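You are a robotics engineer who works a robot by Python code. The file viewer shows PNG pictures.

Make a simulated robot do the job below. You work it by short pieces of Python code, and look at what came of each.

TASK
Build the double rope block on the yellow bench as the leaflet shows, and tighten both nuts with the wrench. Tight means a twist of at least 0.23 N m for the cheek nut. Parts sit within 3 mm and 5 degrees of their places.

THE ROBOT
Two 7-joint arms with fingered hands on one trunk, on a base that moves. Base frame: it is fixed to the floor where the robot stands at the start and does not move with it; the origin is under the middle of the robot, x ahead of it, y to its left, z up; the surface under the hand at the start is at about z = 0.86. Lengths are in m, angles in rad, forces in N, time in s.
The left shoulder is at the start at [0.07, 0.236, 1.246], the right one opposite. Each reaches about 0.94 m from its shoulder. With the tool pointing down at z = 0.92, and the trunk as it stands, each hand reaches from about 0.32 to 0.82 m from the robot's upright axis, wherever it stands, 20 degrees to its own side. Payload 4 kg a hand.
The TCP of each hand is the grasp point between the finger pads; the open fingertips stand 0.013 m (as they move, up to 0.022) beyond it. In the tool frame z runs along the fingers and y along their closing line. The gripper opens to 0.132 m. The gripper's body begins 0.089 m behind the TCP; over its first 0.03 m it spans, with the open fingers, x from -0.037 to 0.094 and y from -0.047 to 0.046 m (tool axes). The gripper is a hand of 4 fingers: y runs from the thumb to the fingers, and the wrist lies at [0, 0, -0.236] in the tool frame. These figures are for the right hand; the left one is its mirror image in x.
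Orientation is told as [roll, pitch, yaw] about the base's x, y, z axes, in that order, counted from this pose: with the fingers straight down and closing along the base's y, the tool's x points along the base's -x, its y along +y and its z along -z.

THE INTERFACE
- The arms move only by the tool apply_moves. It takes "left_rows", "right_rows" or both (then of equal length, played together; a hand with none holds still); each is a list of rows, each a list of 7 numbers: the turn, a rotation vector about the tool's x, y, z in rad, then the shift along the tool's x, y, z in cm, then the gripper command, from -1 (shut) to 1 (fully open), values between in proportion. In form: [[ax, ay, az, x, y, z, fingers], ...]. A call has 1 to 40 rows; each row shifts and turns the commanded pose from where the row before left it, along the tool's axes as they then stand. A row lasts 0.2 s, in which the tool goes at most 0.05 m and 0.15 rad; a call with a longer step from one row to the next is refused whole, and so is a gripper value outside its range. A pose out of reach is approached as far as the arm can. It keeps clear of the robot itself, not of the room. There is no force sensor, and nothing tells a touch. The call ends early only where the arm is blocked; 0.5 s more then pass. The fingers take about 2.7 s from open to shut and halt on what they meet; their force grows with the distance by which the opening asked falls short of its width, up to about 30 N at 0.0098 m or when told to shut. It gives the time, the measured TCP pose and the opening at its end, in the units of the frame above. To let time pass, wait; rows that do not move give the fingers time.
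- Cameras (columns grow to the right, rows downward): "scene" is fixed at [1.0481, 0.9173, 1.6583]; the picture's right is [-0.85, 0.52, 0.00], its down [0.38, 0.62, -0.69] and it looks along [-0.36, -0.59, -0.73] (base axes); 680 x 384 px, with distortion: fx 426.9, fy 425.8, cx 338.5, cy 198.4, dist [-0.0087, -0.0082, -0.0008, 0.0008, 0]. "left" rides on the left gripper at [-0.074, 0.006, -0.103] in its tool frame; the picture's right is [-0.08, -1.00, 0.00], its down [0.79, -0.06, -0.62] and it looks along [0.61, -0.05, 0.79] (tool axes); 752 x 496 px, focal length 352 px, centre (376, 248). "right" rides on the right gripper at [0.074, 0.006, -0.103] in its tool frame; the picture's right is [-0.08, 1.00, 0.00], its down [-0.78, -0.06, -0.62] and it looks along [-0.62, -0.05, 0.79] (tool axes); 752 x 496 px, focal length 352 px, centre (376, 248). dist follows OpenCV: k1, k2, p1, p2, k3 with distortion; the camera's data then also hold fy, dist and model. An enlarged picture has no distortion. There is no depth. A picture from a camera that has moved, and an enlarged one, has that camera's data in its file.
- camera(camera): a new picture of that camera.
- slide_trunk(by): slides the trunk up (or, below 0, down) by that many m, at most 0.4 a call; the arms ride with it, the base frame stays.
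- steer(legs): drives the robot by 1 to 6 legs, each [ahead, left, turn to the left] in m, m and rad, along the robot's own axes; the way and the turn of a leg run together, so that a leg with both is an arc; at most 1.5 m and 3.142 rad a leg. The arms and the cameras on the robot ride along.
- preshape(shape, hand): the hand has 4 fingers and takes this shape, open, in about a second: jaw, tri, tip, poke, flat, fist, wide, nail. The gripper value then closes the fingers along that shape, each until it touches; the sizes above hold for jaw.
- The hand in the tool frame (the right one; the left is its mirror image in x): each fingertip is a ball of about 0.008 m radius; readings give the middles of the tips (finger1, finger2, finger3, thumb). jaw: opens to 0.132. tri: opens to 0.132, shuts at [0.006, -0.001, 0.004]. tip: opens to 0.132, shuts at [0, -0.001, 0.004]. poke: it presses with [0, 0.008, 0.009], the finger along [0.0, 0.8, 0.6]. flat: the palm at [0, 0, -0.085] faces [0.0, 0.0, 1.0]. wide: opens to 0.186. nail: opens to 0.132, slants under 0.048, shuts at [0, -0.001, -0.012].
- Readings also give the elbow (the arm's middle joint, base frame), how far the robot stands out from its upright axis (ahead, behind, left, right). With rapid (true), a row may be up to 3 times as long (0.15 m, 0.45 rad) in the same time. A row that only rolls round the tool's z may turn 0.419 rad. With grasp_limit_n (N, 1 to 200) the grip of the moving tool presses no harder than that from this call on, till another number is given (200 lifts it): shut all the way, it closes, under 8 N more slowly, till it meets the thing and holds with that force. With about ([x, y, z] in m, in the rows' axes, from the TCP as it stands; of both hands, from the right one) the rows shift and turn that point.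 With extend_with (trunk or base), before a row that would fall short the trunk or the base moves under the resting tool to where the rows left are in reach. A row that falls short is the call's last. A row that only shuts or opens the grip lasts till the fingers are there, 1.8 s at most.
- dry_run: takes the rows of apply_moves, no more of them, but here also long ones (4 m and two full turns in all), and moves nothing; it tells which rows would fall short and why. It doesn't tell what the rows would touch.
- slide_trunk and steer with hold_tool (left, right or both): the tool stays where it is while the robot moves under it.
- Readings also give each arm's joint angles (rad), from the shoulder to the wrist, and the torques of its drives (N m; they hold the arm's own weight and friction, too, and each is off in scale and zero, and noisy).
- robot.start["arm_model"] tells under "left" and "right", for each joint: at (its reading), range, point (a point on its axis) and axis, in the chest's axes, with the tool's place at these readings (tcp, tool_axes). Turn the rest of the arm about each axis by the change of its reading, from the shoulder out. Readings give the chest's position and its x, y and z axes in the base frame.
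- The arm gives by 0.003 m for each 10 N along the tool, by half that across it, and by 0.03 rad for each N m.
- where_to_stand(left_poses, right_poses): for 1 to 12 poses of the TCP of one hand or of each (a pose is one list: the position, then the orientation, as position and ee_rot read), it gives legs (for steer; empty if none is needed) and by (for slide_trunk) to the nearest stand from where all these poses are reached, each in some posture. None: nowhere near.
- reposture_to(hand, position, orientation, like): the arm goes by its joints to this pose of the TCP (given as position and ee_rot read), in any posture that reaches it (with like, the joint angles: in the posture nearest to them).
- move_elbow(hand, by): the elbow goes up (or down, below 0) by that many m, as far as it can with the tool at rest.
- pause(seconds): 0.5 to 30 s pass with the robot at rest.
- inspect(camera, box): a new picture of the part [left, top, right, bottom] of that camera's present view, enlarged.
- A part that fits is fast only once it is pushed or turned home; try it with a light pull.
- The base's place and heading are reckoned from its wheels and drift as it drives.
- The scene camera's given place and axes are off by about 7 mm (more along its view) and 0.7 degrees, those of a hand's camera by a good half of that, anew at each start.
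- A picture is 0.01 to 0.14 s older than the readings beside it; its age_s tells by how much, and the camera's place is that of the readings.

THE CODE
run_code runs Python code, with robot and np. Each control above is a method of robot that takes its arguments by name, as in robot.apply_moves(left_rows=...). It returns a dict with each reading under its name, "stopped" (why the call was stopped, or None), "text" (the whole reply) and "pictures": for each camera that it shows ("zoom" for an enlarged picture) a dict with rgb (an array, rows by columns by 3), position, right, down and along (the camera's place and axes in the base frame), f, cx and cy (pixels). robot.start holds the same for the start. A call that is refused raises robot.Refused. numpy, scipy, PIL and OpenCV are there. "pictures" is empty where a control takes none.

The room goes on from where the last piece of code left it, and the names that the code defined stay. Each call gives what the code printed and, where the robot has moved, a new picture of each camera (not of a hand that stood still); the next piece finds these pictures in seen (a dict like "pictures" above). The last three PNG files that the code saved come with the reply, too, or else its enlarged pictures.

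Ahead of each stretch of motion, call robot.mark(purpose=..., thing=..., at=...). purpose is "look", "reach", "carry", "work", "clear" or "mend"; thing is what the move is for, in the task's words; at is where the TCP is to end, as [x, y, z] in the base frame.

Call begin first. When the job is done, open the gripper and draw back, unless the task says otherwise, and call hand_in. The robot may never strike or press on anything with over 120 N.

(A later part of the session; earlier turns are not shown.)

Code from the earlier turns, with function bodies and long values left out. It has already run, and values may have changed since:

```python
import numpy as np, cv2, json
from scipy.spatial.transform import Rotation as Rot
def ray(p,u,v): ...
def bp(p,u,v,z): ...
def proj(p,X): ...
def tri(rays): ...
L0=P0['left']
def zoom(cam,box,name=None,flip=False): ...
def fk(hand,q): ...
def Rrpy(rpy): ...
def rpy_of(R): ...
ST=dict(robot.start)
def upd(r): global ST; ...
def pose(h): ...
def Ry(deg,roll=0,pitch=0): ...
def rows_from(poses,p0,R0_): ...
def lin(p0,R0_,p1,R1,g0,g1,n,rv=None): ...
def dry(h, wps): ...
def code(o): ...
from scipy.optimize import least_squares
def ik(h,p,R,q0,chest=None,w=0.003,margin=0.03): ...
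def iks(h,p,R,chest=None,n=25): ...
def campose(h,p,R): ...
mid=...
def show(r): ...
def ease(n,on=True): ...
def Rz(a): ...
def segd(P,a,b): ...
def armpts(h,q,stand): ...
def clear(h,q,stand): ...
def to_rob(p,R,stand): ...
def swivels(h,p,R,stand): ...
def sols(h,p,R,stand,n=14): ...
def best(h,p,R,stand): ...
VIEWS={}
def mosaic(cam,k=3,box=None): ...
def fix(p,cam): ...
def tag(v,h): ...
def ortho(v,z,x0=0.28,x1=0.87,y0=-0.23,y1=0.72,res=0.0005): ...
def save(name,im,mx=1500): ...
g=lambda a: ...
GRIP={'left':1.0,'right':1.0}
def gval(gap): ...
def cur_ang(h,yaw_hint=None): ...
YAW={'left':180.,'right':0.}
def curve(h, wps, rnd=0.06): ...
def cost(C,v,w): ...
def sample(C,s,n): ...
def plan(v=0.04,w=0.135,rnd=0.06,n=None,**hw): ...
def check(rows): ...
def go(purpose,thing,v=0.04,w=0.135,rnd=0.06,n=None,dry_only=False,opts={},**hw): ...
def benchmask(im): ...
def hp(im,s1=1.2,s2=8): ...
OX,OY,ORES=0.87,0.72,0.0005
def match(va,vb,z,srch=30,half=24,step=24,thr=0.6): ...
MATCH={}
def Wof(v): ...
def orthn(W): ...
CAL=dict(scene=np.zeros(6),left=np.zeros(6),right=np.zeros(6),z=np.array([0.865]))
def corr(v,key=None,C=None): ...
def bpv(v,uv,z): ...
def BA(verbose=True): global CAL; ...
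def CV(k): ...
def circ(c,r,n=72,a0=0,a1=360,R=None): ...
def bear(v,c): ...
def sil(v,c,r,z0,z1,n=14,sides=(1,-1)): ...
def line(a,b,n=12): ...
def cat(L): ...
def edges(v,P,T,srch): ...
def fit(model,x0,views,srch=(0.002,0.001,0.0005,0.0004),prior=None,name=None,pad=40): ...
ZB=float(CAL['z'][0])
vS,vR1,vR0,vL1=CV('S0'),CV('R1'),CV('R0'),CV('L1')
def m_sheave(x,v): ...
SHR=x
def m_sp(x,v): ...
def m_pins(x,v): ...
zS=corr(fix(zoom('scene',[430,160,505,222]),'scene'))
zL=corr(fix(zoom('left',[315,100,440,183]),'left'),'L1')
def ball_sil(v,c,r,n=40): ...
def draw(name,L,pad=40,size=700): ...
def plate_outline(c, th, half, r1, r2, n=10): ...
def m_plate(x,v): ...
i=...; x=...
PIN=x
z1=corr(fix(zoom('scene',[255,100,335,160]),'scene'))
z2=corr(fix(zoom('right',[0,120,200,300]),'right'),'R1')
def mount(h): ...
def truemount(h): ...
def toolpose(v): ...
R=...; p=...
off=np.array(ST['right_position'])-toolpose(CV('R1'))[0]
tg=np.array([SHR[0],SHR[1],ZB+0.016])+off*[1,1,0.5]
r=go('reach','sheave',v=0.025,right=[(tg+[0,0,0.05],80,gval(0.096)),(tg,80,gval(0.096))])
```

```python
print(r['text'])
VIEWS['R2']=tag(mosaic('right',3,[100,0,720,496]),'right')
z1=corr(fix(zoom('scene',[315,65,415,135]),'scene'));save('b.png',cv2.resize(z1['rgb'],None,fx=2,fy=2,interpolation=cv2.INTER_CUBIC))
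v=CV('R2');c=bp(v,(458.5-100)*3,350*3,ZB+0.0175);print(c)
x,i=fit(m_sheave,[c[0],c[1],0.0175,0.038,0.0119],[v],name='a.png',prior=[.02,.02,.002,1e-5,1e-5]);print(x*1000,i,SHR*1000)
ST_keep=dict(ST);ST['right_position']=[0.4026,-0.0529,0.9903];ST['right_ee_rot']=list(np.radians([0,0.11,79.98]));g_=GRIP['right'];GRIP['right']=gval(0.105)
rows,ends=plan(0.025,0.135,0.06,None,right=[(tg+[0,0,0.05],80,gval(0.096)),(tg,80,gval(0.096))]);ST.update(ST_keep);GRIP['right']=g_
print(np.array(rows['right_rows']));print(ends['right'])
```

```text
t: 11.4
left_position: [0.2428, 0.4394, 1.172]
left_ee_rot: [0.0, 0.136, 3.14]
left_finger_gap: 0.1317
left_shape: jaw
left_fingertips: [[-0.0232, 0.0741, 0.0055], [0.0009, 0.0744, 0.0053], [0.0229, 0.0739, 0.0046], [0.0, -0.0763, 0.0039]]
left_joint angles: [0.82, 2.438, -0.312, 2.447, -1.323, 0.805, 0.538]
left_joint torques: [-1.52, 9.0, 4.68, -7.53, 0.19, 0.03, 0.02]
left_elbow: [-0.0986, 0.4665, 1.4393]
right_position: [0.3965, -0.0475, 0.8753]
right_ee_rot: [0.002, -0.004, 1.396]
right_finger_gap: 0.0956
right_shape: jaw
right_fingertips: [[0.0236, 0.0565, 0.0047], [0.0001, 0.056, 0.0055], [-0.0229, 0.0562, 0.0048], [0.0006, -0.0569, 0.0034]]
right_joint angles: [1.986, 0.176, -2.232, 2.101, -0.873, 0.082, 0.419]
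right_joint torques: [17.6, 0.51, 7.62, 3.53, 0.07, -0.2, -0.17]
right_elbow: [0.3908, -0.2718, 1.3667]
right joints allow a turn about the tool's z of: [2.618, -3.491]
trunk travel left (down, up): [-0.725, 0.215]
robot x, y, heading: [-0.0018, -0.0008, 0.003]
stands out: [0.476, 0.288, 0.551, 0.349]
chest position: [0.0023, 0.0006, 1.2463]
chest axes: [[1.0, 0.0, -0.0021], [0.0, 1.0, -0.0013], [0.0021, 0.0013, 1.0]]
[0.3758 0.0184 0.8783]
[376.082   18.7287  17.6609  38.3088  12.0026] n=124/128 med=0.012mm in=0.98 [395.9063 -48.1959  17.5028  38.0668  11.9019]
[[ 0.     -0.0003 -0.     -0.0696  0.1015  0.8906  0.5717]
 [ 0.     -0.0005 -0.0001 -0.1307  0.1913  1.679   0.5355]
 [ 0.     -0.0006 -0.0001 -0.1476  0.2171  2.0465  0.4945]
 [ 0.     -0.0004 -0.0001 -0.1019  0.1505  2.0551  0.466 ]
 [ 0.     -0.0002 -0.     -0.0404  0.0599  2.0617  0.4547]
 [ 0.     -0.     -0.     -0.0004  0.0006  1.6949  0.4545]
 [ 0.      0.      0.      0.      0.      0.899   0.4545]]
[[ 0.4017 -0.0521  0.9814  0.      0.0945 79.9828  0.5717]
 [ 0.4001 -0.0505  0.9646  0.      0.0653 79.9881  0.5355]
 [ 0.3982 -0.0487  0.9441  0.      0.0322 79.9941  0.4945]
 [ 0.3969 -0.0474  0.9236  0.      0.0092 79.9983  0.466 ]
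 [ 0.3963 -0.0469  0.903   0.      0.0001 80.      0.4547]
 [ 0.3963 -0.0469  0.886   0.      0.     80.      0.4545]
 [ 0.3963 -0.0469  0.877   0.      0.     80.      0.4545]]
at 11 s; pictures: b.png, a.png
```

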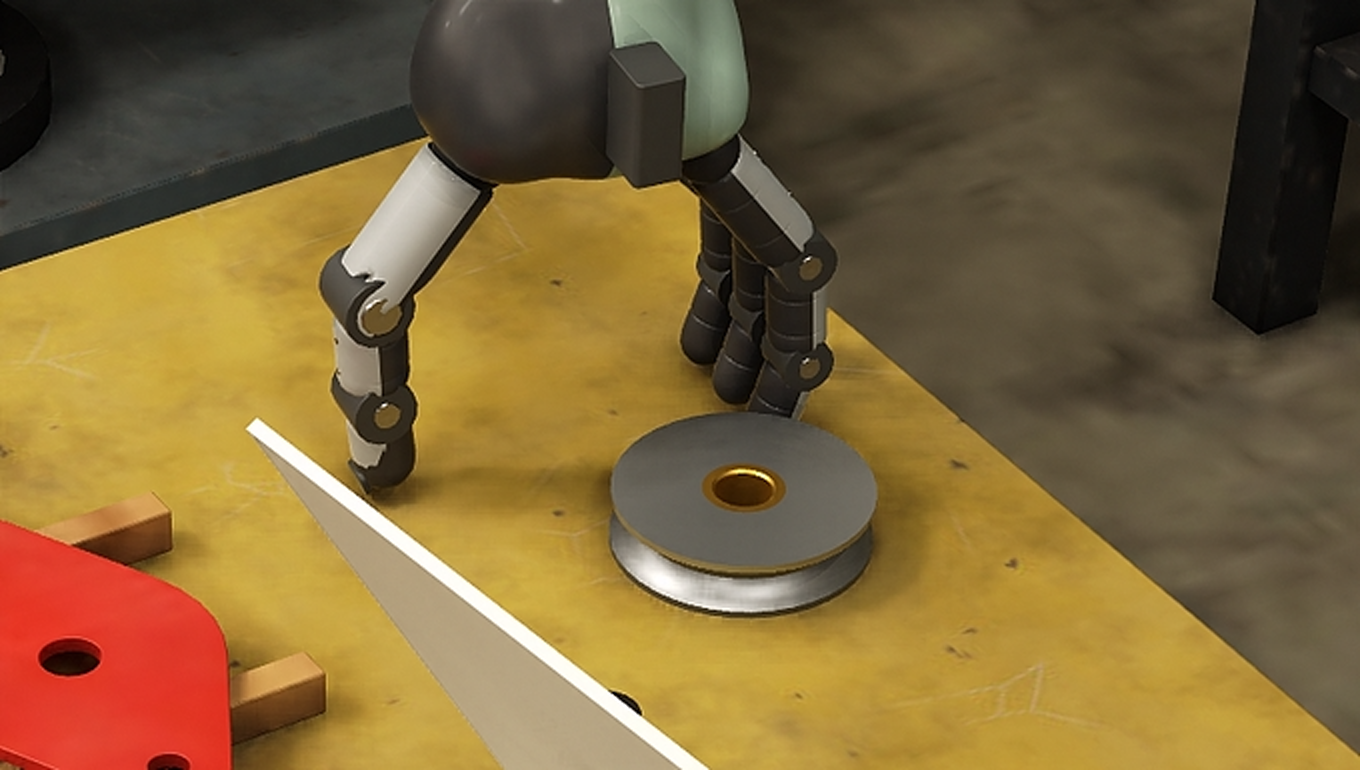

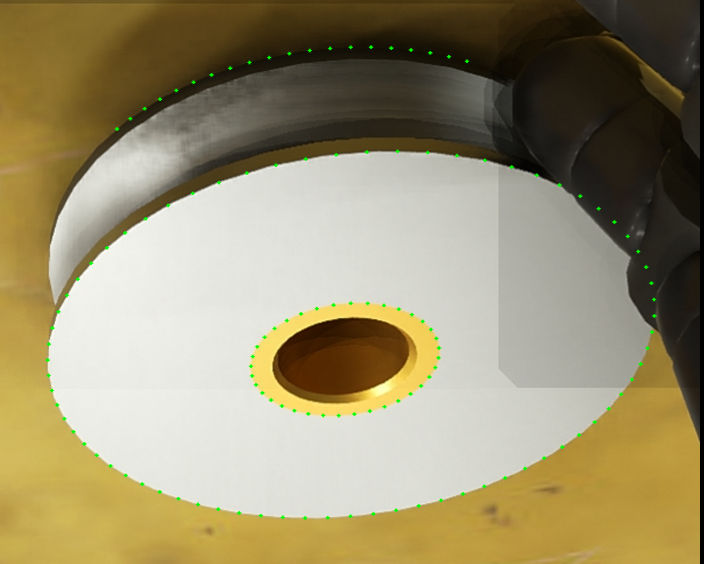

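```python
def addview(k,refs,srch=14,step=24,thr=0.7):
    for a in refs:
        m=match(CV(a),CV(k),CAL['z'][0],srch=srch,step=step,thr=thr);print(a,k,len(m),np.round(np.median(m[:,4:],0),4) if len(m) else '')
        if len(m)>3: MATCH[a,k]=m
addview('R2',['S0','R1'])
BA();ZB=float(CAL['z'][0])
v=CV('R2');p,R=toolpose(v);print(p,np.degrees(rpy_of(R)))
x,i=fit(m_sheave,x,[v],prior=[.02,.02,.002,1e-5,1e-5]);print(x*1000,i);SHR=x
c=np.array([x[0],x[1],ZB+0.0165]);print('in tool',R.T@(c-p))
off=np.array(ST['right_position'])-p
mid=p+R@[-0.012,0.031,-0.006]
rows,ends=plan(0.02,0.135,0.025,None,right=[(mid+off,80,None),(c+off,80,None)])
for q in ends['right']:
    print(q[:3],[round(float(np.linalg.norm((q[:3]-off+R@t-c)[:2])-0.038-0.0085),4) for t in ST['right_fingertips']])
```

```text
S0 R2 84 [ 0.91   -0.0009  0.0036]
R1 R2 128 [ 0.9608 -0.0007  0.0035]
Traceback (most recent call last):
  File "code29", line 7, in <module>
    BA();ZB=float(CAL['z'][0])
    ~~^^
  File "code22", line 22, in BA
    keys=['scene','left','right','z']+[('v',k) for k in used if VIEWS[k]['cam']!='scene']+[('s',s) for s in sorted({VIEWS[k]['stand'] for k in used}) if s!=0]
                                                                                                                    ~~~~~~~~^^^^^^^^^
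KeyError: 'stand'
at 11 s; pictures: none, as the robot has not moved
```

```python
STAND=0
def tag(v,h):
    v['tcp']=np.array(ST[h+'_position']);v['R']=Rrpy(ST[h+'_ee_rot']);v['stand']=STAND;return v
VIEWS['R2']['stand']=0
BA();ZB=float(CAL['z'][0])
v=CV('R2');p,R=toolpose(v);print(p,np.degrees(rpy_of(R)), VIEWS['R2']['position'],VIEWS['R2']['R'].T@(VIEWS['R2']['position']-VIEWS['R2']['tcp']))
x,i=fit(m_sheave,x,[v],prior=[.02,.02,.002,1e-5,1e-5],srch=(0.004,0.002,0.001,0.0005),name='a.png');print(x*1000,i);SHR=x
c=np.array([x[0],x[1],ZB+0.0165]);print('in tool',R.T@(c-p))
off=np.array(ST['right_position'])-p
mid=p+R@[-0.012,0.031,-0.006]
rows,ends=plan(0.02,0.135,0.025,None,right=[(mid+off,80,None),(c+off,80,None)])
for q in ends['right']:
    print(q[:3],[round(float(np.linalg.norm((q[:3]-off+R@t-c)[:2])-0.038-0.0085),4) for t in ST['right_fingertips']])
```

```text
scene [-3.38  4.64  1.3   4.11  3.19  5.01] +- [1.3 1.4 1.9 0.2 0.9 0.9]
left [ 3.59  3.11 -5.86 -1.03 -1.5  -3.84] +- [0.5 1.3 1.5 1.2 1.3 1.3]
right [-1.32 -4.65  1.72 -0.67 -5.04  0.93] +- [0.5 1.2 1.6 0.9 1.1 1.3]
z [861.36] +- [1.9]
('v', 'L0') [ 0.18  0.4  -0.42 -0.74 -0.42 -0.07] +- [0.6 0.5 0.5 1.2 1.1 1. ]
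('v', 'L1') [-0.03 -0.28  0.18  0.65  0.29 -0.28] +- [0.6 0.5 0.5 1.2 1.1 1. ]
('v', 'R0') [ 0.16 -0.36  0.14 -0.27 -0.61 -0.89] +- [0.6 0.5 0.4 0.9 0.9 0.9]
('v', 'R1') [0.3  1.02 0.19 0.2  0.94 0.71] +- [0.4 0.4 0.4 0.9 0.9 0.9]
('v', 'R2') [-0.52 -0.84 -0.26  0.03 -0.78  0.26] +- [0.4 0.4 0.4 0.9 1.  0.9]
{('S0', 'R0'): (177, 0.1), ('S0', 'R1'): (176, 0.15), ('S0', 'L1'): (147, 0.15), ('S0', 'L0'): (128, 0.11), ('R0', 'R1'): (42, 0.1), ('R1', 'L1'): (177, 0.1), ('R1', 'L0'): (113, 0.14), ('L1', 'L0'): (107, 0.15), ('S0', 'R2'): (84, 0.16), ('R1', 'R2'): (128, 0.11)}
[ 0.3959 -0.0475  0.8758] [ 0.0072 -0.1753 80.0587] [ 0.3769 -0.1187  0.9789] [ 0.0731  0.0071 -0.1039]
[376.3833  19.0773  15.6764  38.7695  12.1481] n=124/128 med=0.015mm in=0.98
in tool [-0.0622  0.0307 -0.0019]
[ 0.3897 -0.0434  0.8767] [0.0428, 0.0213, 0.0025, 0.0536]
[ 0.3773 -0.0348  0.8793] [0.0432, 0.0239, 0.0089, 0.0389]
[ 0.3716 -0.02    0.8801] [0.0372, 0.0209, 0.0107, 0.0242]
[ 0.3728 -0.004   0.8792] [0.0271, 0.0143, 0.0098, 0.0151]
[0.3755 0.0111 0.878 ] [0.0183, 0.0101, 0.0117, 0.011]
[0.377  0.019  0.8773] [0.0147, 0.0095, 0.0142, 0.0104]
at 11 s; pictures: a.png
```

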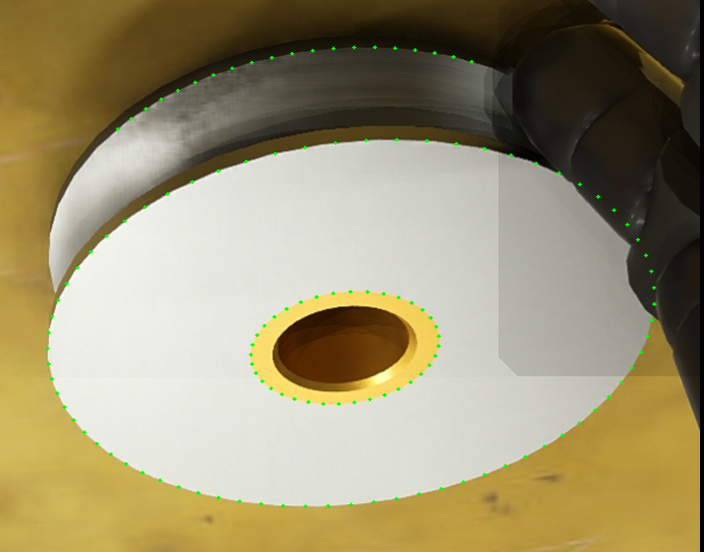

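```python
def fit(model,x0,views,srch=(0.002,0.001,0.0005,0.0004),free=None,name=None,pad=40,size=700,prior=None):
    x=np.array(x0,float);x0=x.copy();free=list(range(len(x))) if free is None else list(free)
    sg=np.full(len(free),0.02) if prior is None else np.array(prior,float)
    def full(y): z=x0.copy();z[free]=y;return z
    for sr in srch:
        E=[edges(v,*model(x,v),sr) for v in views]
        def raw(y): return np.concatenate([(((proj(v,model(full(y),v)[0])-e)*n).sum(1)/px)[ok] for v,(e,n,ok,px) in zip(views,E)])
        def f(y):
            r=raw(y)/(sr/5);return np.r_[np.sign(r)*np.sqrt(np.log1p(r*r)),(y-x0[free])/sg]
        s=least_squares(f,x[free],x_scale=1e-3);x=full(s.x)
    r=raw(s.x)
    info='n=%d/%d med=%.3fmm in=%.2f'%(len(r),sum(len(e[0]) for e in E),np.median(np.abs(r))*1e3,np.mean(np.abs(r)<0.0002))
    if name: draw(name,[(v,model(x,v)[0]) for v in views],pad,size)
    return x,info
def m_shtop(x,v):
    c=[x[0],x[1],ZB+x[2]];return cat([circ(c,x[3]),circ(c,x[4],36)])
x,i=fit(m_shtop,[0.376,0.018,0.0175,0.03807,0.0119],[v],free=[0,1,2]);print(x*1000,i)
c=np.array([x[0],x[1],ZB+0.016]);mid=p+R@[-0.006,0.031,-0.006]
r=go('mend','sheave',v=0.02,rnd=0.02,right=[(mid+off,80,None),(c+off,80,None)])
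```

```text
[376.4051  16.4934  17.4532  38.07    11.9   ] n=104/108 med=0.024mm in=0.98
7 rows: every row is in reach
left [0.2425 0.4395 1.172 ] [  0.     7.79 179.91] gap 0.1317 q [0.822, 2.436, -0.314, 2.45, -1.323, 0.801, 0.541] elb [-0.0982, 0.4685, 1.446]
right [0.3774 0.0153 0.8785] [-0.11  0.   79.93] gap 0.0949 q [1.96, 0.01, -2.147, 2.03, -0.901, 0.115, 0.548] elb [0.3977, -0.2118, 1.3606]
t 13.3 stopped None chest [0.0026, 0.0024, 1.2474] base [-0.0018, -0.0008, 0.003]
at 13 s; pictures: scene, right
```

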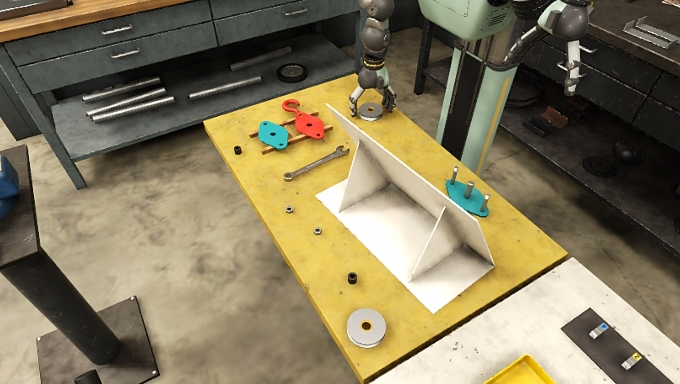

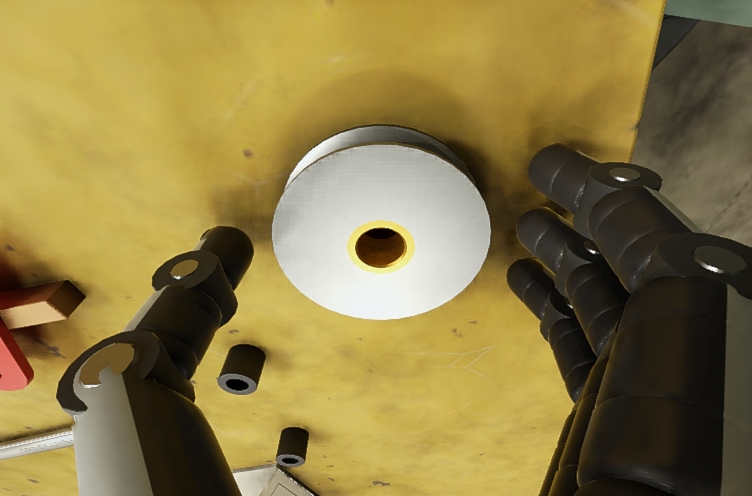

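```python
VIEWS['R3']=tag(mosaic('right',3,[130,0,630,480]),'right')
addview('R3',['S0','R1','R2']);BA();ZB=float(CAL['z'][0])
v=CV('R3');p,R=toolpose(v);print(p,np.degrees(rpy_of(R)))
c=bp(v,(381-130)*3,246*3,ZB+0.0175)
x,i=fit(m_shtop,[c[0],c[1],0.0175,0.03807,0.0119],[v],free=[0,1,2,4],name='a.png');print(x*1000,i);SHR=x
print('in tool',R.T@(np.array([x[0],x[1],ZB+x[2]])-p))
```

```text
S0 R3 112 [ 0.8806 -0.0003 -0.0011]
R1 R3 144 [ 0.935  -0.0003 -0.001 ]
R2 R3 114 [ 0.9516 -0.0003 -0.0009]
scene [-3.38  4.69  1.13  4.11  3.1   4.9 ] +- [1.2 1.4 1.9 0.2 0.8 0.9]
left [ 3.57  3.1  -5.88 -1.02 -1.4  -3.95] +- [0.5 1.3 1.5 1.2 1.3 1.3]
right [-1.5  -4.51  1.85 -0.56 -4.56  1.31] +- [0.5 1.2 1.6 0.8 1.1 1.2]
z [861.3] +- [1.9]
('v', 'L0') [ 0.24  0.4  -0.41 -0.73 -0.4  -0.07] +- [0.6 0.5 0.5 1.2 1.1 1. ]
('v', 'L1') [-0.1  -0.28  0.18  0.65  0.28 -0.29] +- [0.6 0.5 0.5 1.2 1.1 1. ]
('v', 'R0') [ 0.21 -0.4   0.07 -0.35 -0.94 -1.37] +- [0.6 0.5 0.4 0.8 0.9 0.8]
('v', 'R1') [ 0.35  0.76 -0.02  0.11  0.56  0.22] +- [0.4 0.3 0.3 0.8 0.8 0.8]
('v', 'R2') [-0.53 -1.1  -0.45 -0.03 -1.   -0.3 ] +- [0.4 0.4 0.3 0.8 0.8 0.8]
('v', 'R3') [-0.08  0.57  0.47  0.24  0.97  1.57] +- [0.3 0.3 0.3 0.8 0.8 0.8]
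{('S0', 'R0'): (177, 0.11), ('S0', 'R1'): (176, 0.15), ('S0', 'L1'): (147, 0.15), ('S0', 'L0'): (128, 0.11), ('R0', 'R1'): (42, 0.1), ('R1', 'L1'): (177, 0.1), ('R1', 'L0'): (113, 0.13), ('L1', 'L0'): (107, 0.15), ('S0', 'R2'): (84, 0.16), ('R1', 'R2'): (128, 0.11), ('S0', 'R3'): (112, 0.16), ('R1', 'R3'): (144, 0.11), ('R2', 'R3'): (114, 0.09)}
[0.3763 0.0157 0.8781] [-0.0847  0.0102 80.019 ]
[376.5279  16.2844  17.4032  38.07    11.9638] n=108/108 med=0.018mm in=0.98
in tool [-0.0006 -0.0002 -0.0006]
at 13 s; pictures: a.png
```

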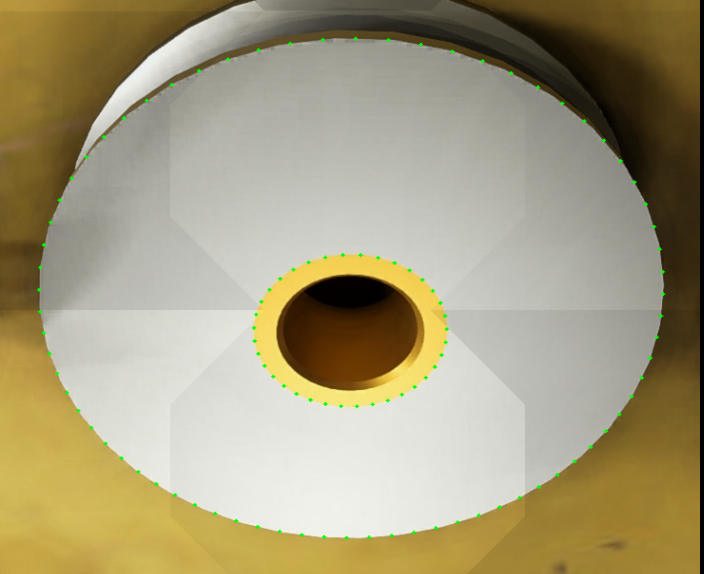

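```python
def rel(h,rows,purpose,thing,**opts):
    p,R=pose(h)
    for w in rows: p=p+R@np.array(w[3:6])/100;R=R@Rot.from_rotvec(w[:3]).as_matrix()
    if purpose: robot.mark(purpose=purpose,thing=thing,at=[round(float(a),4) for a in p])
    r=upd(robot.apply_moves(**{h+'_rows':[[float(a) for a in w] for w in rows]},**opts));GRIP[h]=rows[-1][6];YAW[h]=cur_ang(h,YAW[h]-np.degrees(sum(w[2] for w in rows)))[2]
    show(r);print(ST[h+'_fingertips']);return r
r=rel('right',[[0,0,0,-0.03,0.05,0.15,GRIP['right']],[0,0,0,0,0,0,-1]],'reach','sheave',grasp_limit_n=15)
```

```text
left [0.2423 0.4395 1.1721] [  0.     7.79 179.91] gap 0.1317 q [0.822, 2.436, -0.314, 2.45, -1.323, 0.801, 0.541] elb [-0.0982, 0.4685, 1.446]
right [0.3769 0.0156 0.8775] [-0.11  0.   79.93] gap 0.0674 q [1.955, 0.007, -2.149, 2.026, -0.899, 0.112, 0.548] elb [0.3994, -0.2132, 1.3626]
t 15.2 stopped None chest [0.0024, 0.0023, 1.2474] base [-0.0018, -0.0008, 0.003]
[[0.0228, 0.0364, 0.0052], [0.0001, 0.0432, 0.0055], [-0.0235, 0.0377, 0.0045], [-0.0006, -0.0468, 0.0032]]
at 15 s; pictures: scene, right
```

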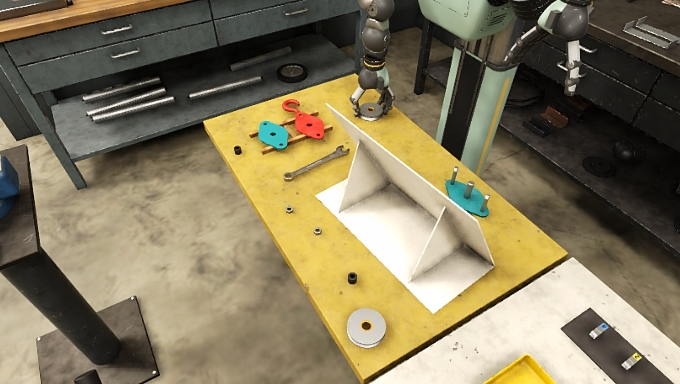

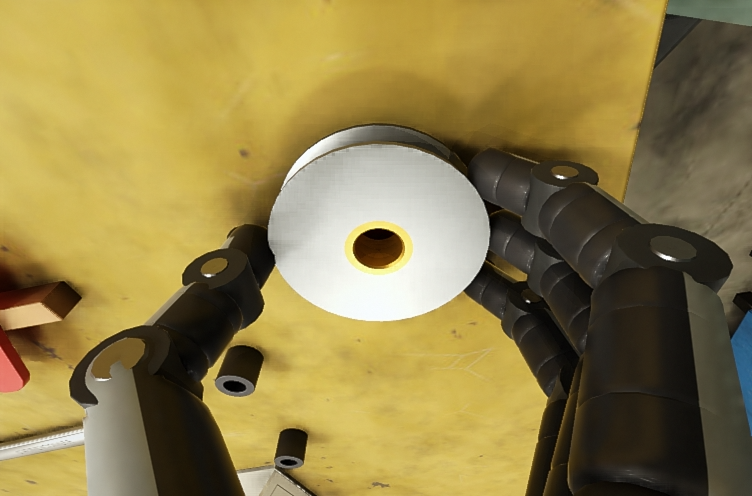

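```python
def dry(h,wps):
    p,R=pose(h);y0=YAW[h];ps=[];R=Ry(y0)
    for (p1,y1) in wps:
        n=max(2,int(np.ceil(abs(y1-y0)/45)))
        ps+=lin(p,R,p1,None,1,1,n,rv=[0,0,np.radians(y1-y0)]);p,R,y0=ps[-1][0],ps[-1][1],y1
    p,R=pose(h)
    return robot.dry_run(**{h+'_rows':rows_from(ps,p,R)})['text'].split('\n')[0]
for by in [0.305]:
    o=np.array([0,by,0])
    for y in [0.449,0.505,0.53]:
        print(y,dry('right',[(np.array([0.38,y,0.99])-o,89),(np.array([0.38,y,0.875])-o,89)]))
    print(dry('right',[(np.array([0.47,0.083,0.99])-o,89),(np.array([0.47,0.083,0.875])-o,89),(np.array([0.58,-0.014,0.98])-o,89),(np.array([0.58,-0.014,0.875])-o,89)]))
    print(best('right',[0.38,0.505,0.9],Ry(89),(0,by,0,0)),best('right',[0.38,0.505,0.97],Ry(89),(0,by,0,0)))
for z in [0,0.5,0.8]: print(z,bp(L0,48,270,z),bp(L0,0,280,z),bp(L0,50,430,z))
```

```text
0.449 every row is in reach
0.505 every row is in reach
0.53 right hand would fall short: row 2, 3, 4 (row 2: joint 2, 5 at its end (1 is at the shoulder); short by 0.008 m and 0.0 rad; no clear posture reaches the last pose from here; it does with the base 0.071 m ahead and 0.071 to the left; it does with the tool turned by [0.192, 0.175, 0.0] rad about the base axes; with extend_with the robot looks for a place from which the rows are in reach)
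every row is in reach
[([1.6, -0.37, -1.71, 1.35, -1.44, 0.06, 0.16], 0.222), ([1.62, -0.37, -1.73, 1.36, -1.41, 0.08, 0.18], 0.222), ([1.61, -0.37, -1.72, 1.35, -1.42, 0.08, 0.17], 0.222)] [([1.79, -0.36, -1.67, 1.4, -1.44, 0.24, 0.21], 0.257), ([1.93, -0.37, -1.8, 1.45, -1.25, 0.38, 0.29], 0.257), ([1.79, -0.36, -1.67, 1.4, -1.44, 0.24, 0.21], 0.257)]
0 [-0.7908  1.8882  0.    ] [-0.8748  2.1482  0.    ] [-2.4463  2.6591  0.    ]
0.5 [-0.3002  1.3046  0.5   ] [-0.3501  1.4592  0.5   ] [-1.2849  1.7631  0.5   ]
0.8 [-0.0058  0.9543  0.8   ] [-0.0353  1.0458  0.8   ] [-0.5881  1.2255  0.8   ]
at 15 s; pictures: scene
```

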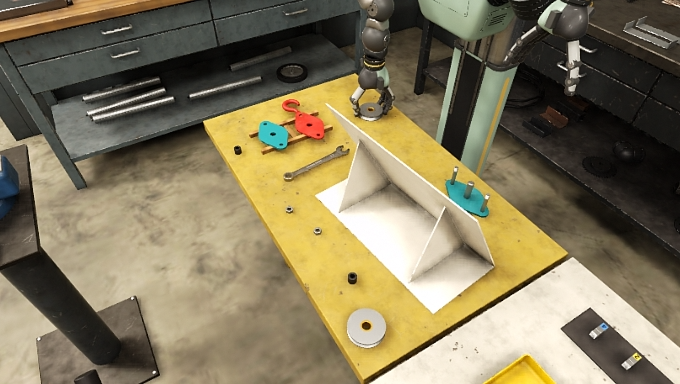

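```python
p=np.array(ST['right_position'])
r=go('carry','sheave',v=0.03,right=[(p+[0,0,0.05],None,None),([0.408,0.062,0.97],74,None)])
print(ST['right_fingertips'])
if r and abs(ST['right_finger_gap']-0.0674)<0.004:
    robot.mark(purpose='carry',thing='sheave',at=[0.379,0.447,0.97])
    r=upd(robot.steer(legs=[[0,0.17,0],[0.014,0.11,0.26]]));STAND=1;YAW['right']+=15;YAW['left']+=15;show(r)
```

```text
6 rows: every row is in reach
left [0.2427 0.4396 1.172 ] [  0.     7.79 179.91] gap 0.1317 q [0.822, 2.436, -0.314, 2.452, -1.321, 0.801, 0.543] elb [-0.0982, 0.4685, 1.446]
right [0.4087 0.0634 0.9686] [ 0.17  0.34 74.08] gap 0.0633 q [2.094, -0.028, -1.997, 1.881, -1.0, 0.374, 0.611] elb [0.376, -0.1975, 1.4095]
t 16.8 stopped None chest [0.003, 0.0027, 1.2476] base [-0.0018, -0.0008, 0.003]
[[0.0223, 0.0346, 0.005], [-0.0005, 0.042, 0.0049], [-0.0236, 0.0348, 0.0046], [0.0004, -0.044, 0.0045]]
at 17 s; pictures: scene, right
```

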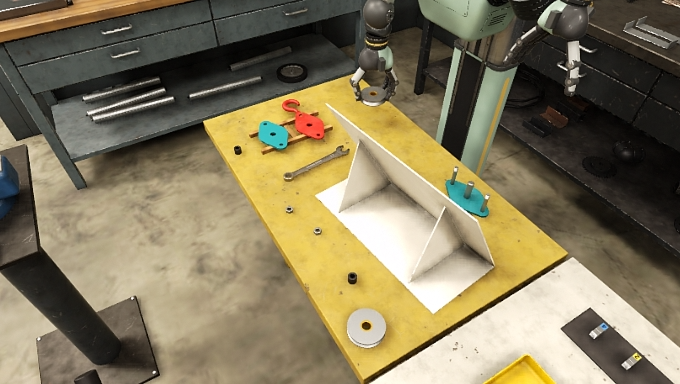

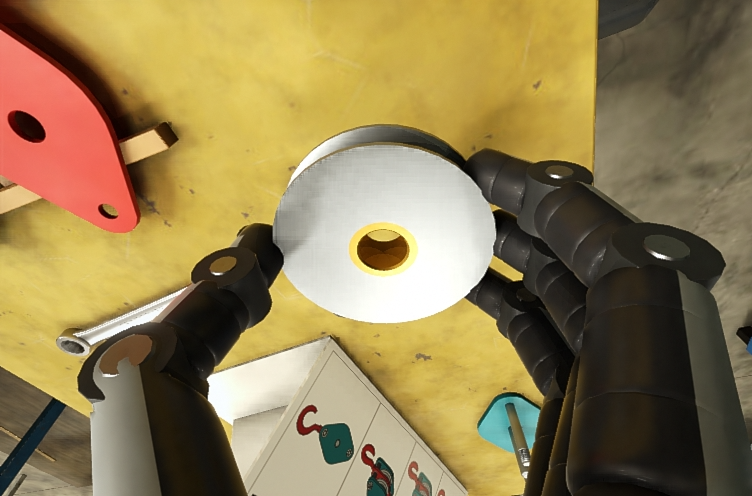

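```python
robot.mark(purpose='carry',thing='sheave',at=[0.379,0.447,0.97])
r=upd(robot.steer(legs=[[0,0.17,0],[0.014,0.11,0.26]]));STAND=1;YAW['right']+=15;YAW['left']+=15;show(r);print(ST['stands out'])
```

```text
left [0.124  0.7634 1.17  ] [  -0.23    8.14 -165.53] gap 0.1317 q [0.826, 2.436, -0.312, 2.457, -1.321, 0.799, 0.548] elb [-0.2157, 0.7043, 1.4406]
right [0.378  0.4394 0.9676] [ 0.17  0.17 88.58] gap 0.0632 q [2.094, -0.026, -1.995, 1.885, -0.998, 0.37, 0.613] elb [0.4108, 0.1783, 1.4107]
t 19.8 stopped None chest [0.0013, 0.2796, 1.2462] base [-0.0016, 0.2753, 0.253]
[0.483, 0.288, 0.553, 0.298]
at 20 s; pictures: scene, right, left
```

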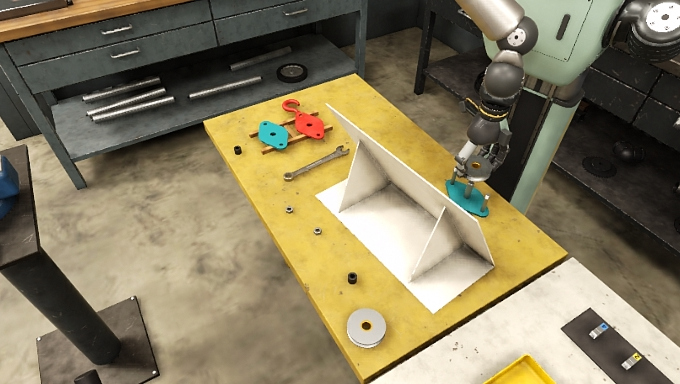

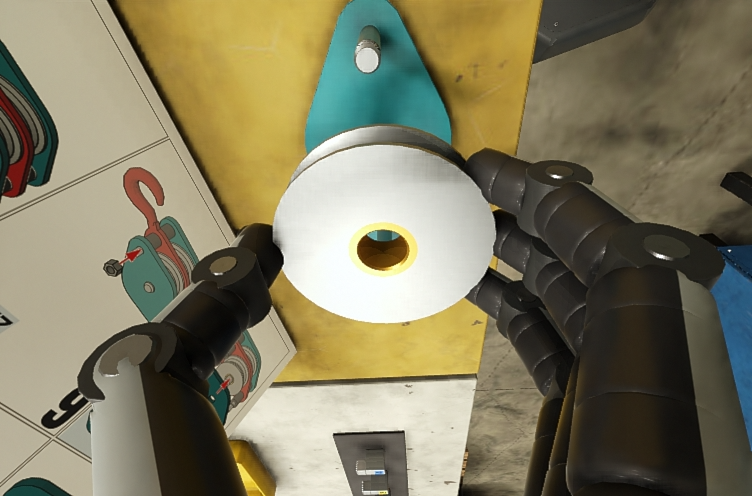

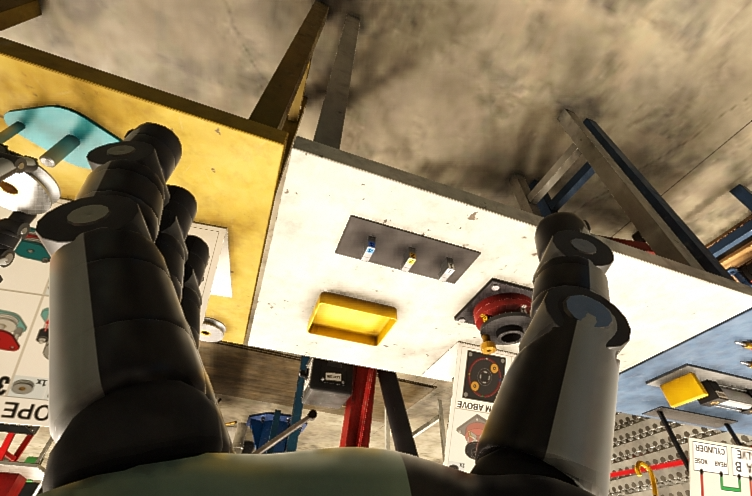

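```python
VIEWS['R4']=tag(mosaic('right',3,[130,0,670,400]),'right')
VIEWS['L2']=tag(mosaic('left',3,[0,0,330,330]),'left')
addview('R4',['S0','R1','L1'],srch=30,step=16);addview('L2',['S0','R1','L1'],srch=30);BA();ZB=float(CAL['z'][0])
v=CV('R4');p,R=toolpose(v);print(p,np.degrees(rpy_of(R)))
def tilt(a,b): return Rot.from_rotvec([a*10,b*10,0]).as_matrix()
def m_shheld(x,v):
    Q=tilt(x[3],x[4]);c=x[:3];return cat([circ(c,0.03807,72,R=Q),circ(c,0.01195,36,R=Q)])
c=bp(v,(383.5-130)*3,249*3,p[2]+0.001)
x,i=fit(m_shheld,[*c,0,0],[v],name='a.png');print(x*1000,i,'tool',R.T@(x[:3]-p));HS=x
PD=dict(half=0.05608,hs=0.0653,ha=0.0576)
def pinpos(B,k): return np.array([B[0]-k*PD['half']*np.sin(B[2]*10),B[1]+k*PD['half']*np.cos(B[2]*10)])
def m_base(parts,zlo=0.012,outline=None):
    def m(x,v):
        L=[]
        for k in parts:
            c=[*pinpos(x,k),ZB+x[3]+(PD['hs'] if k else PD['ha'])]
            L+=[circ(c,0.00398 if k else 0.0059,24),sil(v,c,0.00493 if k else 0.00794,ZB+x[3]+zlo,ZB+x[3]+0.052,10)]
        if outline is not None: L.append(plate_outline(np.array([x[0],x[1],ZB+x[3]+outline]),x[2]*10,PD['half'],0.0428,0.0167))
        return cat(L)
    return m
zS=corr(fix(zoom('scene',[430,150,505,222]),'scene'))
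B,i=fit(m_base([-1,0,1]),[*PIN[:3],0],[zS],free=[0,1,2],srch=(0.0007,0.0004),name='b.png');print('scene',B*1000,i)
B2,i=fit(m_base([-1],outline=0.006),B,[v],free=[0,1,2],srch=(0.001,0.0005,0.0004),name='c.png');print('hand',B2*1000,i)
for z in [0.15,0.2]: print([Rz(-0.253)@(bp(v,(a-130)*3,b*3,z)-[-0.0016,0.2753,0]) for a,b in [(536,60),(640,22),(655,2)]])
```

```text
S0 R4 118 [ 0.9043 -0.0002 -0.005 ]
R1 R4 58 [ 0.872  -0.0015 -0.0045]
L1 R4 150 [ 0.8945 -0.0003 -0.005 ]
S0 L2 131 [ 0.9214 -0.0004 -0.0021]
R1 L2 25 [ 0.9174 -0.0004 -0.0013]
L1 L2 102 [ 0.9301 -0.0003 -0.0019]
scene [-3.5   4.58  1.47  4.16  3.19  4.96] +- [1.2 1.4 1.8 0.2 0.8 0.9]
left [ 3.68  2.89 -6.18 -1.83 -2.57 -4.27] +- [0.4 1.3 1.5 1.  1.2 1.2]
right [-1.66 -4.29  1.74 -0.68 -4.76  1.37] +- [0.5 1.2 1.5 0.7 1.  1.1]
z [861.48] +- [1.9]
('v', 'L0') [ 0.3   0.38 -0.31 -0.52  0.59  0.29] +- [0.6 0.5 0.5 1.2 0.9 0.9]
('v', 'L1') [-0.31  0.03  0.55  1.39  1.4   0.12] +- [0.5 0.5 0.4 1.  0.9 0.9]
('v', 'L2') [ 0.15 -0.3  -0.49 -1.03 -2.21 -0.8 ] +- [0.5 0.5 0.5 1.  1.1 1.1]
('v', 'R0') [ 0.36 -0.54  0.14 -0.16 -0.72 -1.33] +- [0.6 0.5 0.4 0.8 0.8 0.7]
('v', 'R1') [0.49 0.68 0.08 0.21 0.7  0.23] +- [0.3 0.3 0.3 0.7 0.7 0.7]
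('v', 'R2') [-0.39 -1.15 -0.39  0.08 -0.85 -0.3 ] +- [0.4 0.3 0.3 0.7 0.8 0.7]
('v', 'R3') [0.04 0.5  0.52 0.36 1.11 1.58] +- [0.3 0.3 0.3 0.7 0.8 0.7]
('v', 'R4') [-0.57  0.36 -0.29 -0.54 -0.68 -0.06] +- [0.5 0.5 0.4 0.9 1.  1. ]
('s', 1) [0.63 3.8  5.62] +- [0.8 0.8 1.1]
{('S0', 'R0'): (177, 0.11), ('S0', 'R1'): (176, 0.15), ('S0', 'L1'): (147, 0.15), ('S0', 'L0'): (128, 0.11), ('R0', 'R1'): (42, 0.1), ('R1', 'L1'): (177, 0.1), ('R1', 'L0'): (113, 0.14), ('L1', 'L0'): (107, 0.15), ('S0', 'R2'): (84, 0.16), ('R1', 'R2'): (128, 0.11), ('S0', 'R3'): (112, 0.16), ('R1', 'R3'): (144, 0.11), ('R2', 'R3'): (114, 0.09), ('S0', 'R4'): (118, 0.18), ('R1', 'R4'): (58, 0.21), ('L1', 'R4'): (150, 0.19), ('S0', 'L2'): (131, 0.18), ('R1', 'L2'): (25, 0.16), ('L1', 'L2'): (102, 0.18)}
[0.3775 0.4447 0.968 ] [ 0.0399  0.2002 88.9891]
[377.109  444.6299 971.3438   0.1818   2.7694] n=104/108 med=0.023mm in=0.99 tool [ 0.0001  0.0004 -0.0034]
scene [378.9631 448.8557  -2.4996   0.    ] n=113/132 med=0.111mm in=0.73
hand [378.9129 448.7861  -2.3464   0.    ] n=81/124 med=0.076mm in=0.90
[array([0.0924, 0.2742, 0.15  ]), array([-0.128 ,  0.2757,  0.15  ]), array([-0.1549,  0.2471,  0.15  ])]
[array([0.1084, 0.2591, 0.2   ]), array([-0.1001,  0.2605,  0.2   ]), array([-0.1255,  0.2335,  0.2   ])]
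at 20 s; pictures: a.png, b.png, c.png
```

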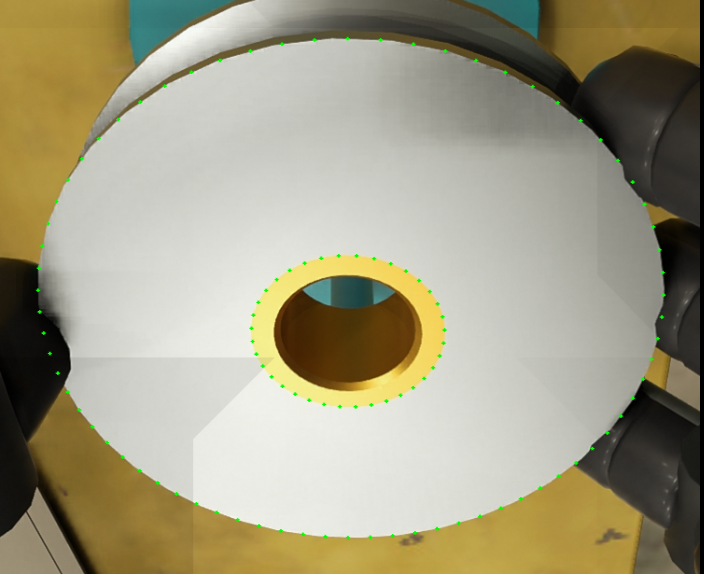

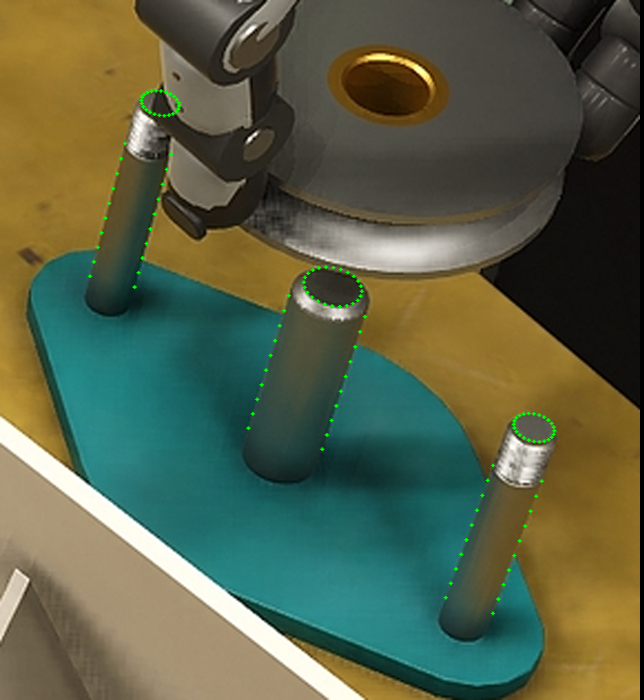

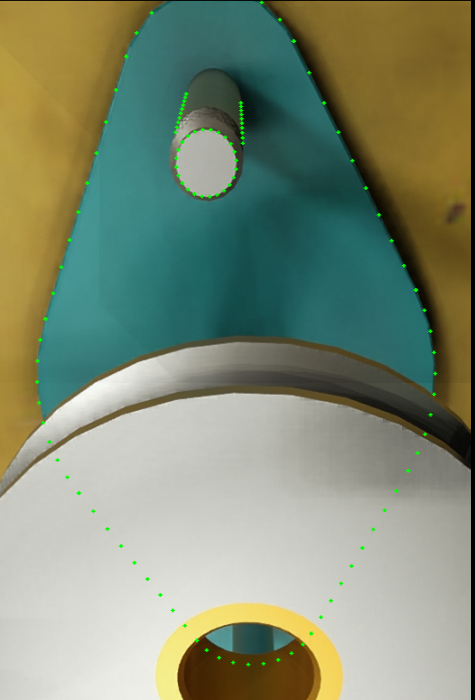

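```python
def wp_true(h,pt,Rt,p1,R1,g=None):
    # (pt,Rt): true tool pose now; (p1,R1): wanted true pose -> waypoint in the readings' frame
    p,R=pose(h);pn=p+R@(Rt.T@(np.array(p1)-pt));Rn=R@(Rt.T@R1)
    a=np.degrees(rpy_of(Rn));a[2]+=360*np.round((YAW[h]-a[2])/360)
    return (pn,a,g)
def part_to(pt,Rt,c,Q,c1,Q1=np.eye(3)):
    D=Q1@Q.T;return np.array(c1)+D@(pt-np.array(c)),D@Rt
BASE=np.array([0.3789,0.4488,-0.00238,0])
p1,R1=part_to(p,R,HS[:3],tilt(*HS[3:5]),[BASE[0],BASE[1],ZB+PD['ha']+0.0175+0.003])
print(p1,np.degrees(rpy_of(R1)))
r=go('carry','sheave',v=0.012,right=[wp_true('right',p,R,p1,R1)])
```

```text
[0.3794 0.4489 0.9362] [-1.5485  0.2763 88.9825]
5 rows: every row is in reach
left [0.1242 0.763  1.17  ] [  -0.23    8.02 -165.53] gap 0.1317 q [0.827, 2.438, -0.314, 2.456, -1.321, 0.798, 0.546] elb [-0.2157, 0.7043, 1.4406]
right [0.3798 0.4444 0.9363] [-1.55  0.29 88.64] gap 0.0632 q [2.039, -0.07, -2.033, 1.862, -0.988, 0.293, 0.621] elb [0.4164, 0.1946, 1.3889]
t 21.4 stopped None chest [0.0022, 0.2791, 1.2467] base [-0.0015, 0.2751, 0.253]
at 21 s; pictures: scene, right
```

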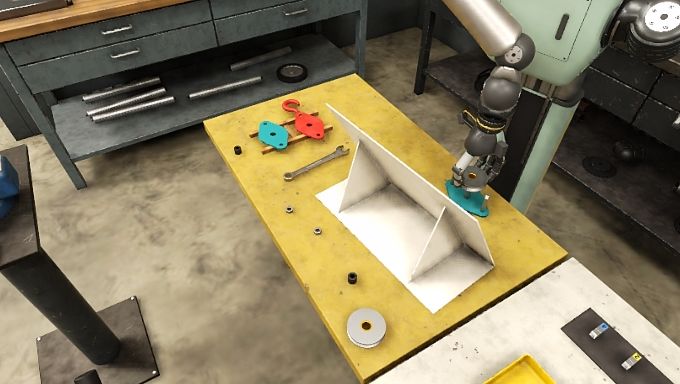

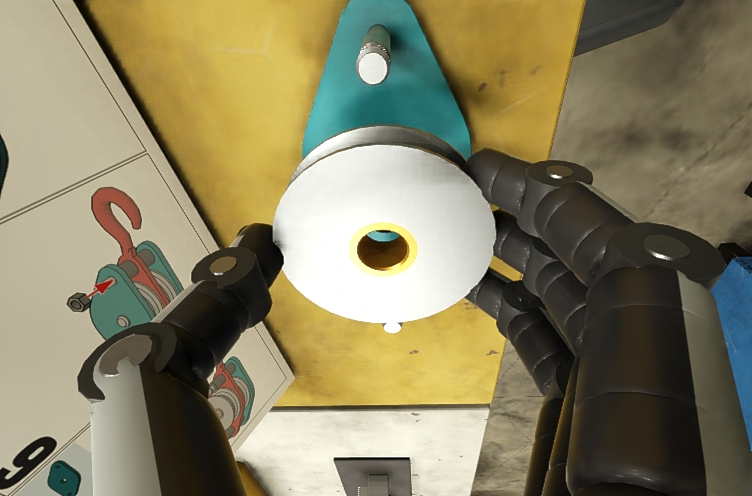

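```python
REF={k:CV(k) for k in ['S0','R0','R1','L1','R3','R4']}
for k,v in REF.items(): v.pop('_f',None)
_OC={}
def prep(v,key=None):
    if key in _OC: return _OC[key]
    A=ortho(v,ZB);o=(hp(A),benchmask(A))
    if key: _OC[key]=o
    return o
def match2(k,vb,pb,srch,half=22,step=18,thr=0.72):
    (a,ma),(b,mb)=prep(REF[k],k),pb;out=[]
    ker=np.ones((2*half+1,)*2,np.uint8);ea=cv2.erode(ma,ker);eb=cv2.erode(mb,ker);H,W=a.shape
    for i in range(half+srch,H-half-srch-1,step):
        for j in range(half+srch,W-half-srch-1,step):
            if not(eb[i,j] and ea[i,j]): continue
            c=cv2.matchTemplate(a[i-half-srch:i+half+srch+1,j-half-srch:j+half+srch+1],b[i-half:i+half+1,j-half:j+half+1],cv2.TM_CCOEFF_NORMED)
            u,w=np.unravel_index(np.argmax(c),c.shape)
            if c[u,w]<thr or min(u,w)<1 or max(u,w)>2*srch-1: continue
            du=0.5*(c[u-1,w]-c[u+1,w])/(c[u-1,w]-2*c[u,w]+c[u+1,w]);dw=0.5*(c[u,w-1]-c[u,w+1])/(c[u,w-1]-2*c[u,w]+c[u,w+1])
            out.append([*proj(vb,[OX-i*ORES,OY-j*ORES,ZB]),OX-(i+u-srch+du)*ORES,OY-(j+w-srch+dw)*ORES])
    return np.array(out).reshape(-1,4)
def nudge(v,d):
    q=dict(v);W=Rot.from_rotvec(d[3:]).as_matrix()@Wof(v);q['position']=v['position']+d[:3];q['right'],q['down'],q['along']=W.T;return q
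LOC=[]
def locate(v,srch=12,refs=None,sp=0.001,sy=0.002):
    v0=corr(v);cur=v0
    for s_ in (srch,4):
        pb=prep(cur);M=np.vstack([match2(k,cur,pb,s_) for k in (refs or REF)])
        if len(M)<8: print('few matches',len(M));return cur
        def f(d):
            r=(bpv(nudge(v0,d),M[:,:2],ZB)[:,:2]-M[:,2:]).ravel()/0.0002
            return np.r_[0.45*np.sign(r)*np.sqrt(np.log1p(r*r)),d/np.array([sp,sp,0.001,0.0015,0.0015,sy])]
        d0=np.zeros(6);d0[:2]=np.median(M[:,2:]-bpv(v0,M[:,:2],ZB)[:,:2],0)
        s=least_squares(f,d0,x_scale=1e-3);cur=nudge(v0,s.x)
    e=np.linalg.norm(bpv(cur,M[:,:2],ZB)[:,:2]-M[:,2:],axis=1);sd=np.sqrt(np.diag(np.linalg.inv(s.jac.T@s.jac)))
    print('located n=%d med=%.2fmm d='%(len(M),np.median(e)*1e3),np.round(s.x*1e3,2),'sd',np.round(sd*1e3,2))
    LOC.append({k:a for k,a in cur.items() if k not in('rgb','_f')});return cur
def look(h,box,k=3,**kw):
    v=locate(tag(mosaic(h,k,box),h),**kw);p,R=toolpose(v);print('tcp',p,np.round(np.degrees(rpy_of(R)),2));return v,p,R
def zoomat(v,box):
    z=fix(zoom(v['cam'],box),v['cam'])
    for a in ('position','right','down','along'): z[a]=v[a]
    return z
def szoom(box): return zoomat(REF['S0'],box)
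def px(v,u,w): return ((u-375.5)*v['f']/352.5+v['cx'],(w-247.5)*v['f']/352.5+v['cy'])
v,p,R=look('right',[130,0,620,420])
HT=(None,)
c=bp(v,*px(v,383,249),p[2]+0.0034)
HS,i=fit(m_shheld,[*c,0,0],[v]);print(HS*1000,i,'tool',R.T@(HS[:3]-p))
B2,i=fit(m_base([-1,1],outline=0.006),BASE,[v],free=[0,1,2],srch=(0.001,0.0005,0.0004),name='c.png');print('hand',B2*1000,i)
zS=szoom([435,150,505,215]);x,i=fit(m_shheld,HS,[zS],free=[0,1],srch=(0.001,0.0005),name='b.png');print('scene',x*1000,i)
```

```text
located n=430 med=0.14mm d= [-0.36 -1.01 -0.8   1.38  0.46 -2.03] sd [0.18 0.11 0.18 0.59 0.5  0.42]
tcp [0.3797 0.4479 0.9363] [-1.53  0.21 88.9 ]
[379.1763 447.8108 939.6697   0.0863   0.0908] n=103/108 med=0.026mm in=0.99 tool [ 0.0001  0.0004 -0.0034]
hand [378.6628 448.786   -2.4016   0.    ] n=107/168 med=0.092mm in=0.86
scene [379.3702 446.8067 939.6697   0.0863   0.0908] n=90/108 med=0.128mm in=0.73
at 21 s; pictures: c.png, b.png
```

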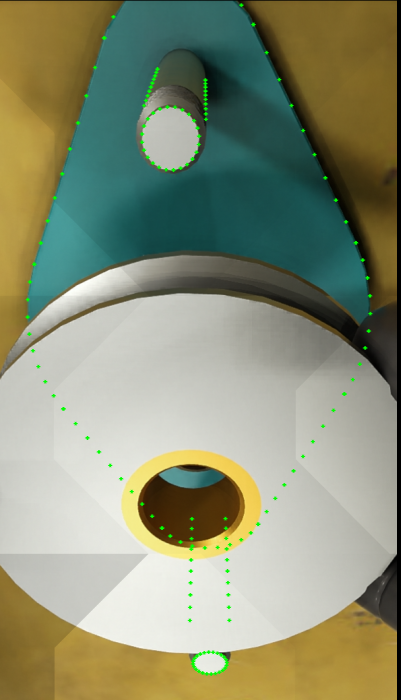

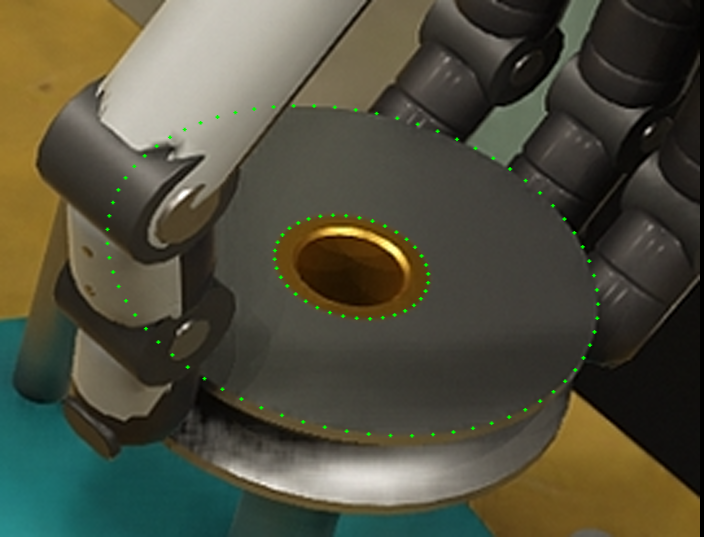

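```python
def world_rows(h,Rt,steps,g=None):
    g=GRIP[h] if g is None else g
    return [[0,0,0,*(Rt.T@np.array(s)*100),g] for s in steps]
dz=HS[2]-(ZB+0.006+0.0175+0.001);print(dz)
st=[[-0.0006,0.0012,-0.001],[0,0,-0.003],[0,0,-0.004],[0,0,-0.006]];rest=dz-0.014
st+=[[0,0,-rest*f] for f in (0.24,0.27,0.24,0.16,0.09)]
r=rel('right',world_rows('right',R,st),'carry','sheave')
zS=szoom([435,160,505,225]);save('a.png',zS['rgb'])
```

```text
0.05369263259647861
left [0.1244 0.7633 1.17  ] [  -0.23    8.02 -165.53] gap 0.1317 q [0.826, 2.44, -0.311, 2.454, -1.321, 0.803, 0.545] elb [-0.2138, 0.7035, 1.4441]
right [0.3782 0.4452 0.8822] [-1.43  0.29 88.52] gap 0.0634 q [1.943, -0.113, -2.112, 1.824, -0.939, 0.202, 0.611] elb [0.4239, 0.2095, 1.3532]
t 23.4 stopped None chest [0.0026, 0.2775, 1.2457] base [-0.0015, 0.2751, 0.253]
[[0.0223, 0.0346, 0.005], [-0.0005, 0.042, 0.0049], [-0.0236, 0.0348, 0.0046], [0.0004, -0.044, 0.0045]]
at 23 s; pictures: scene, right, a.png
```

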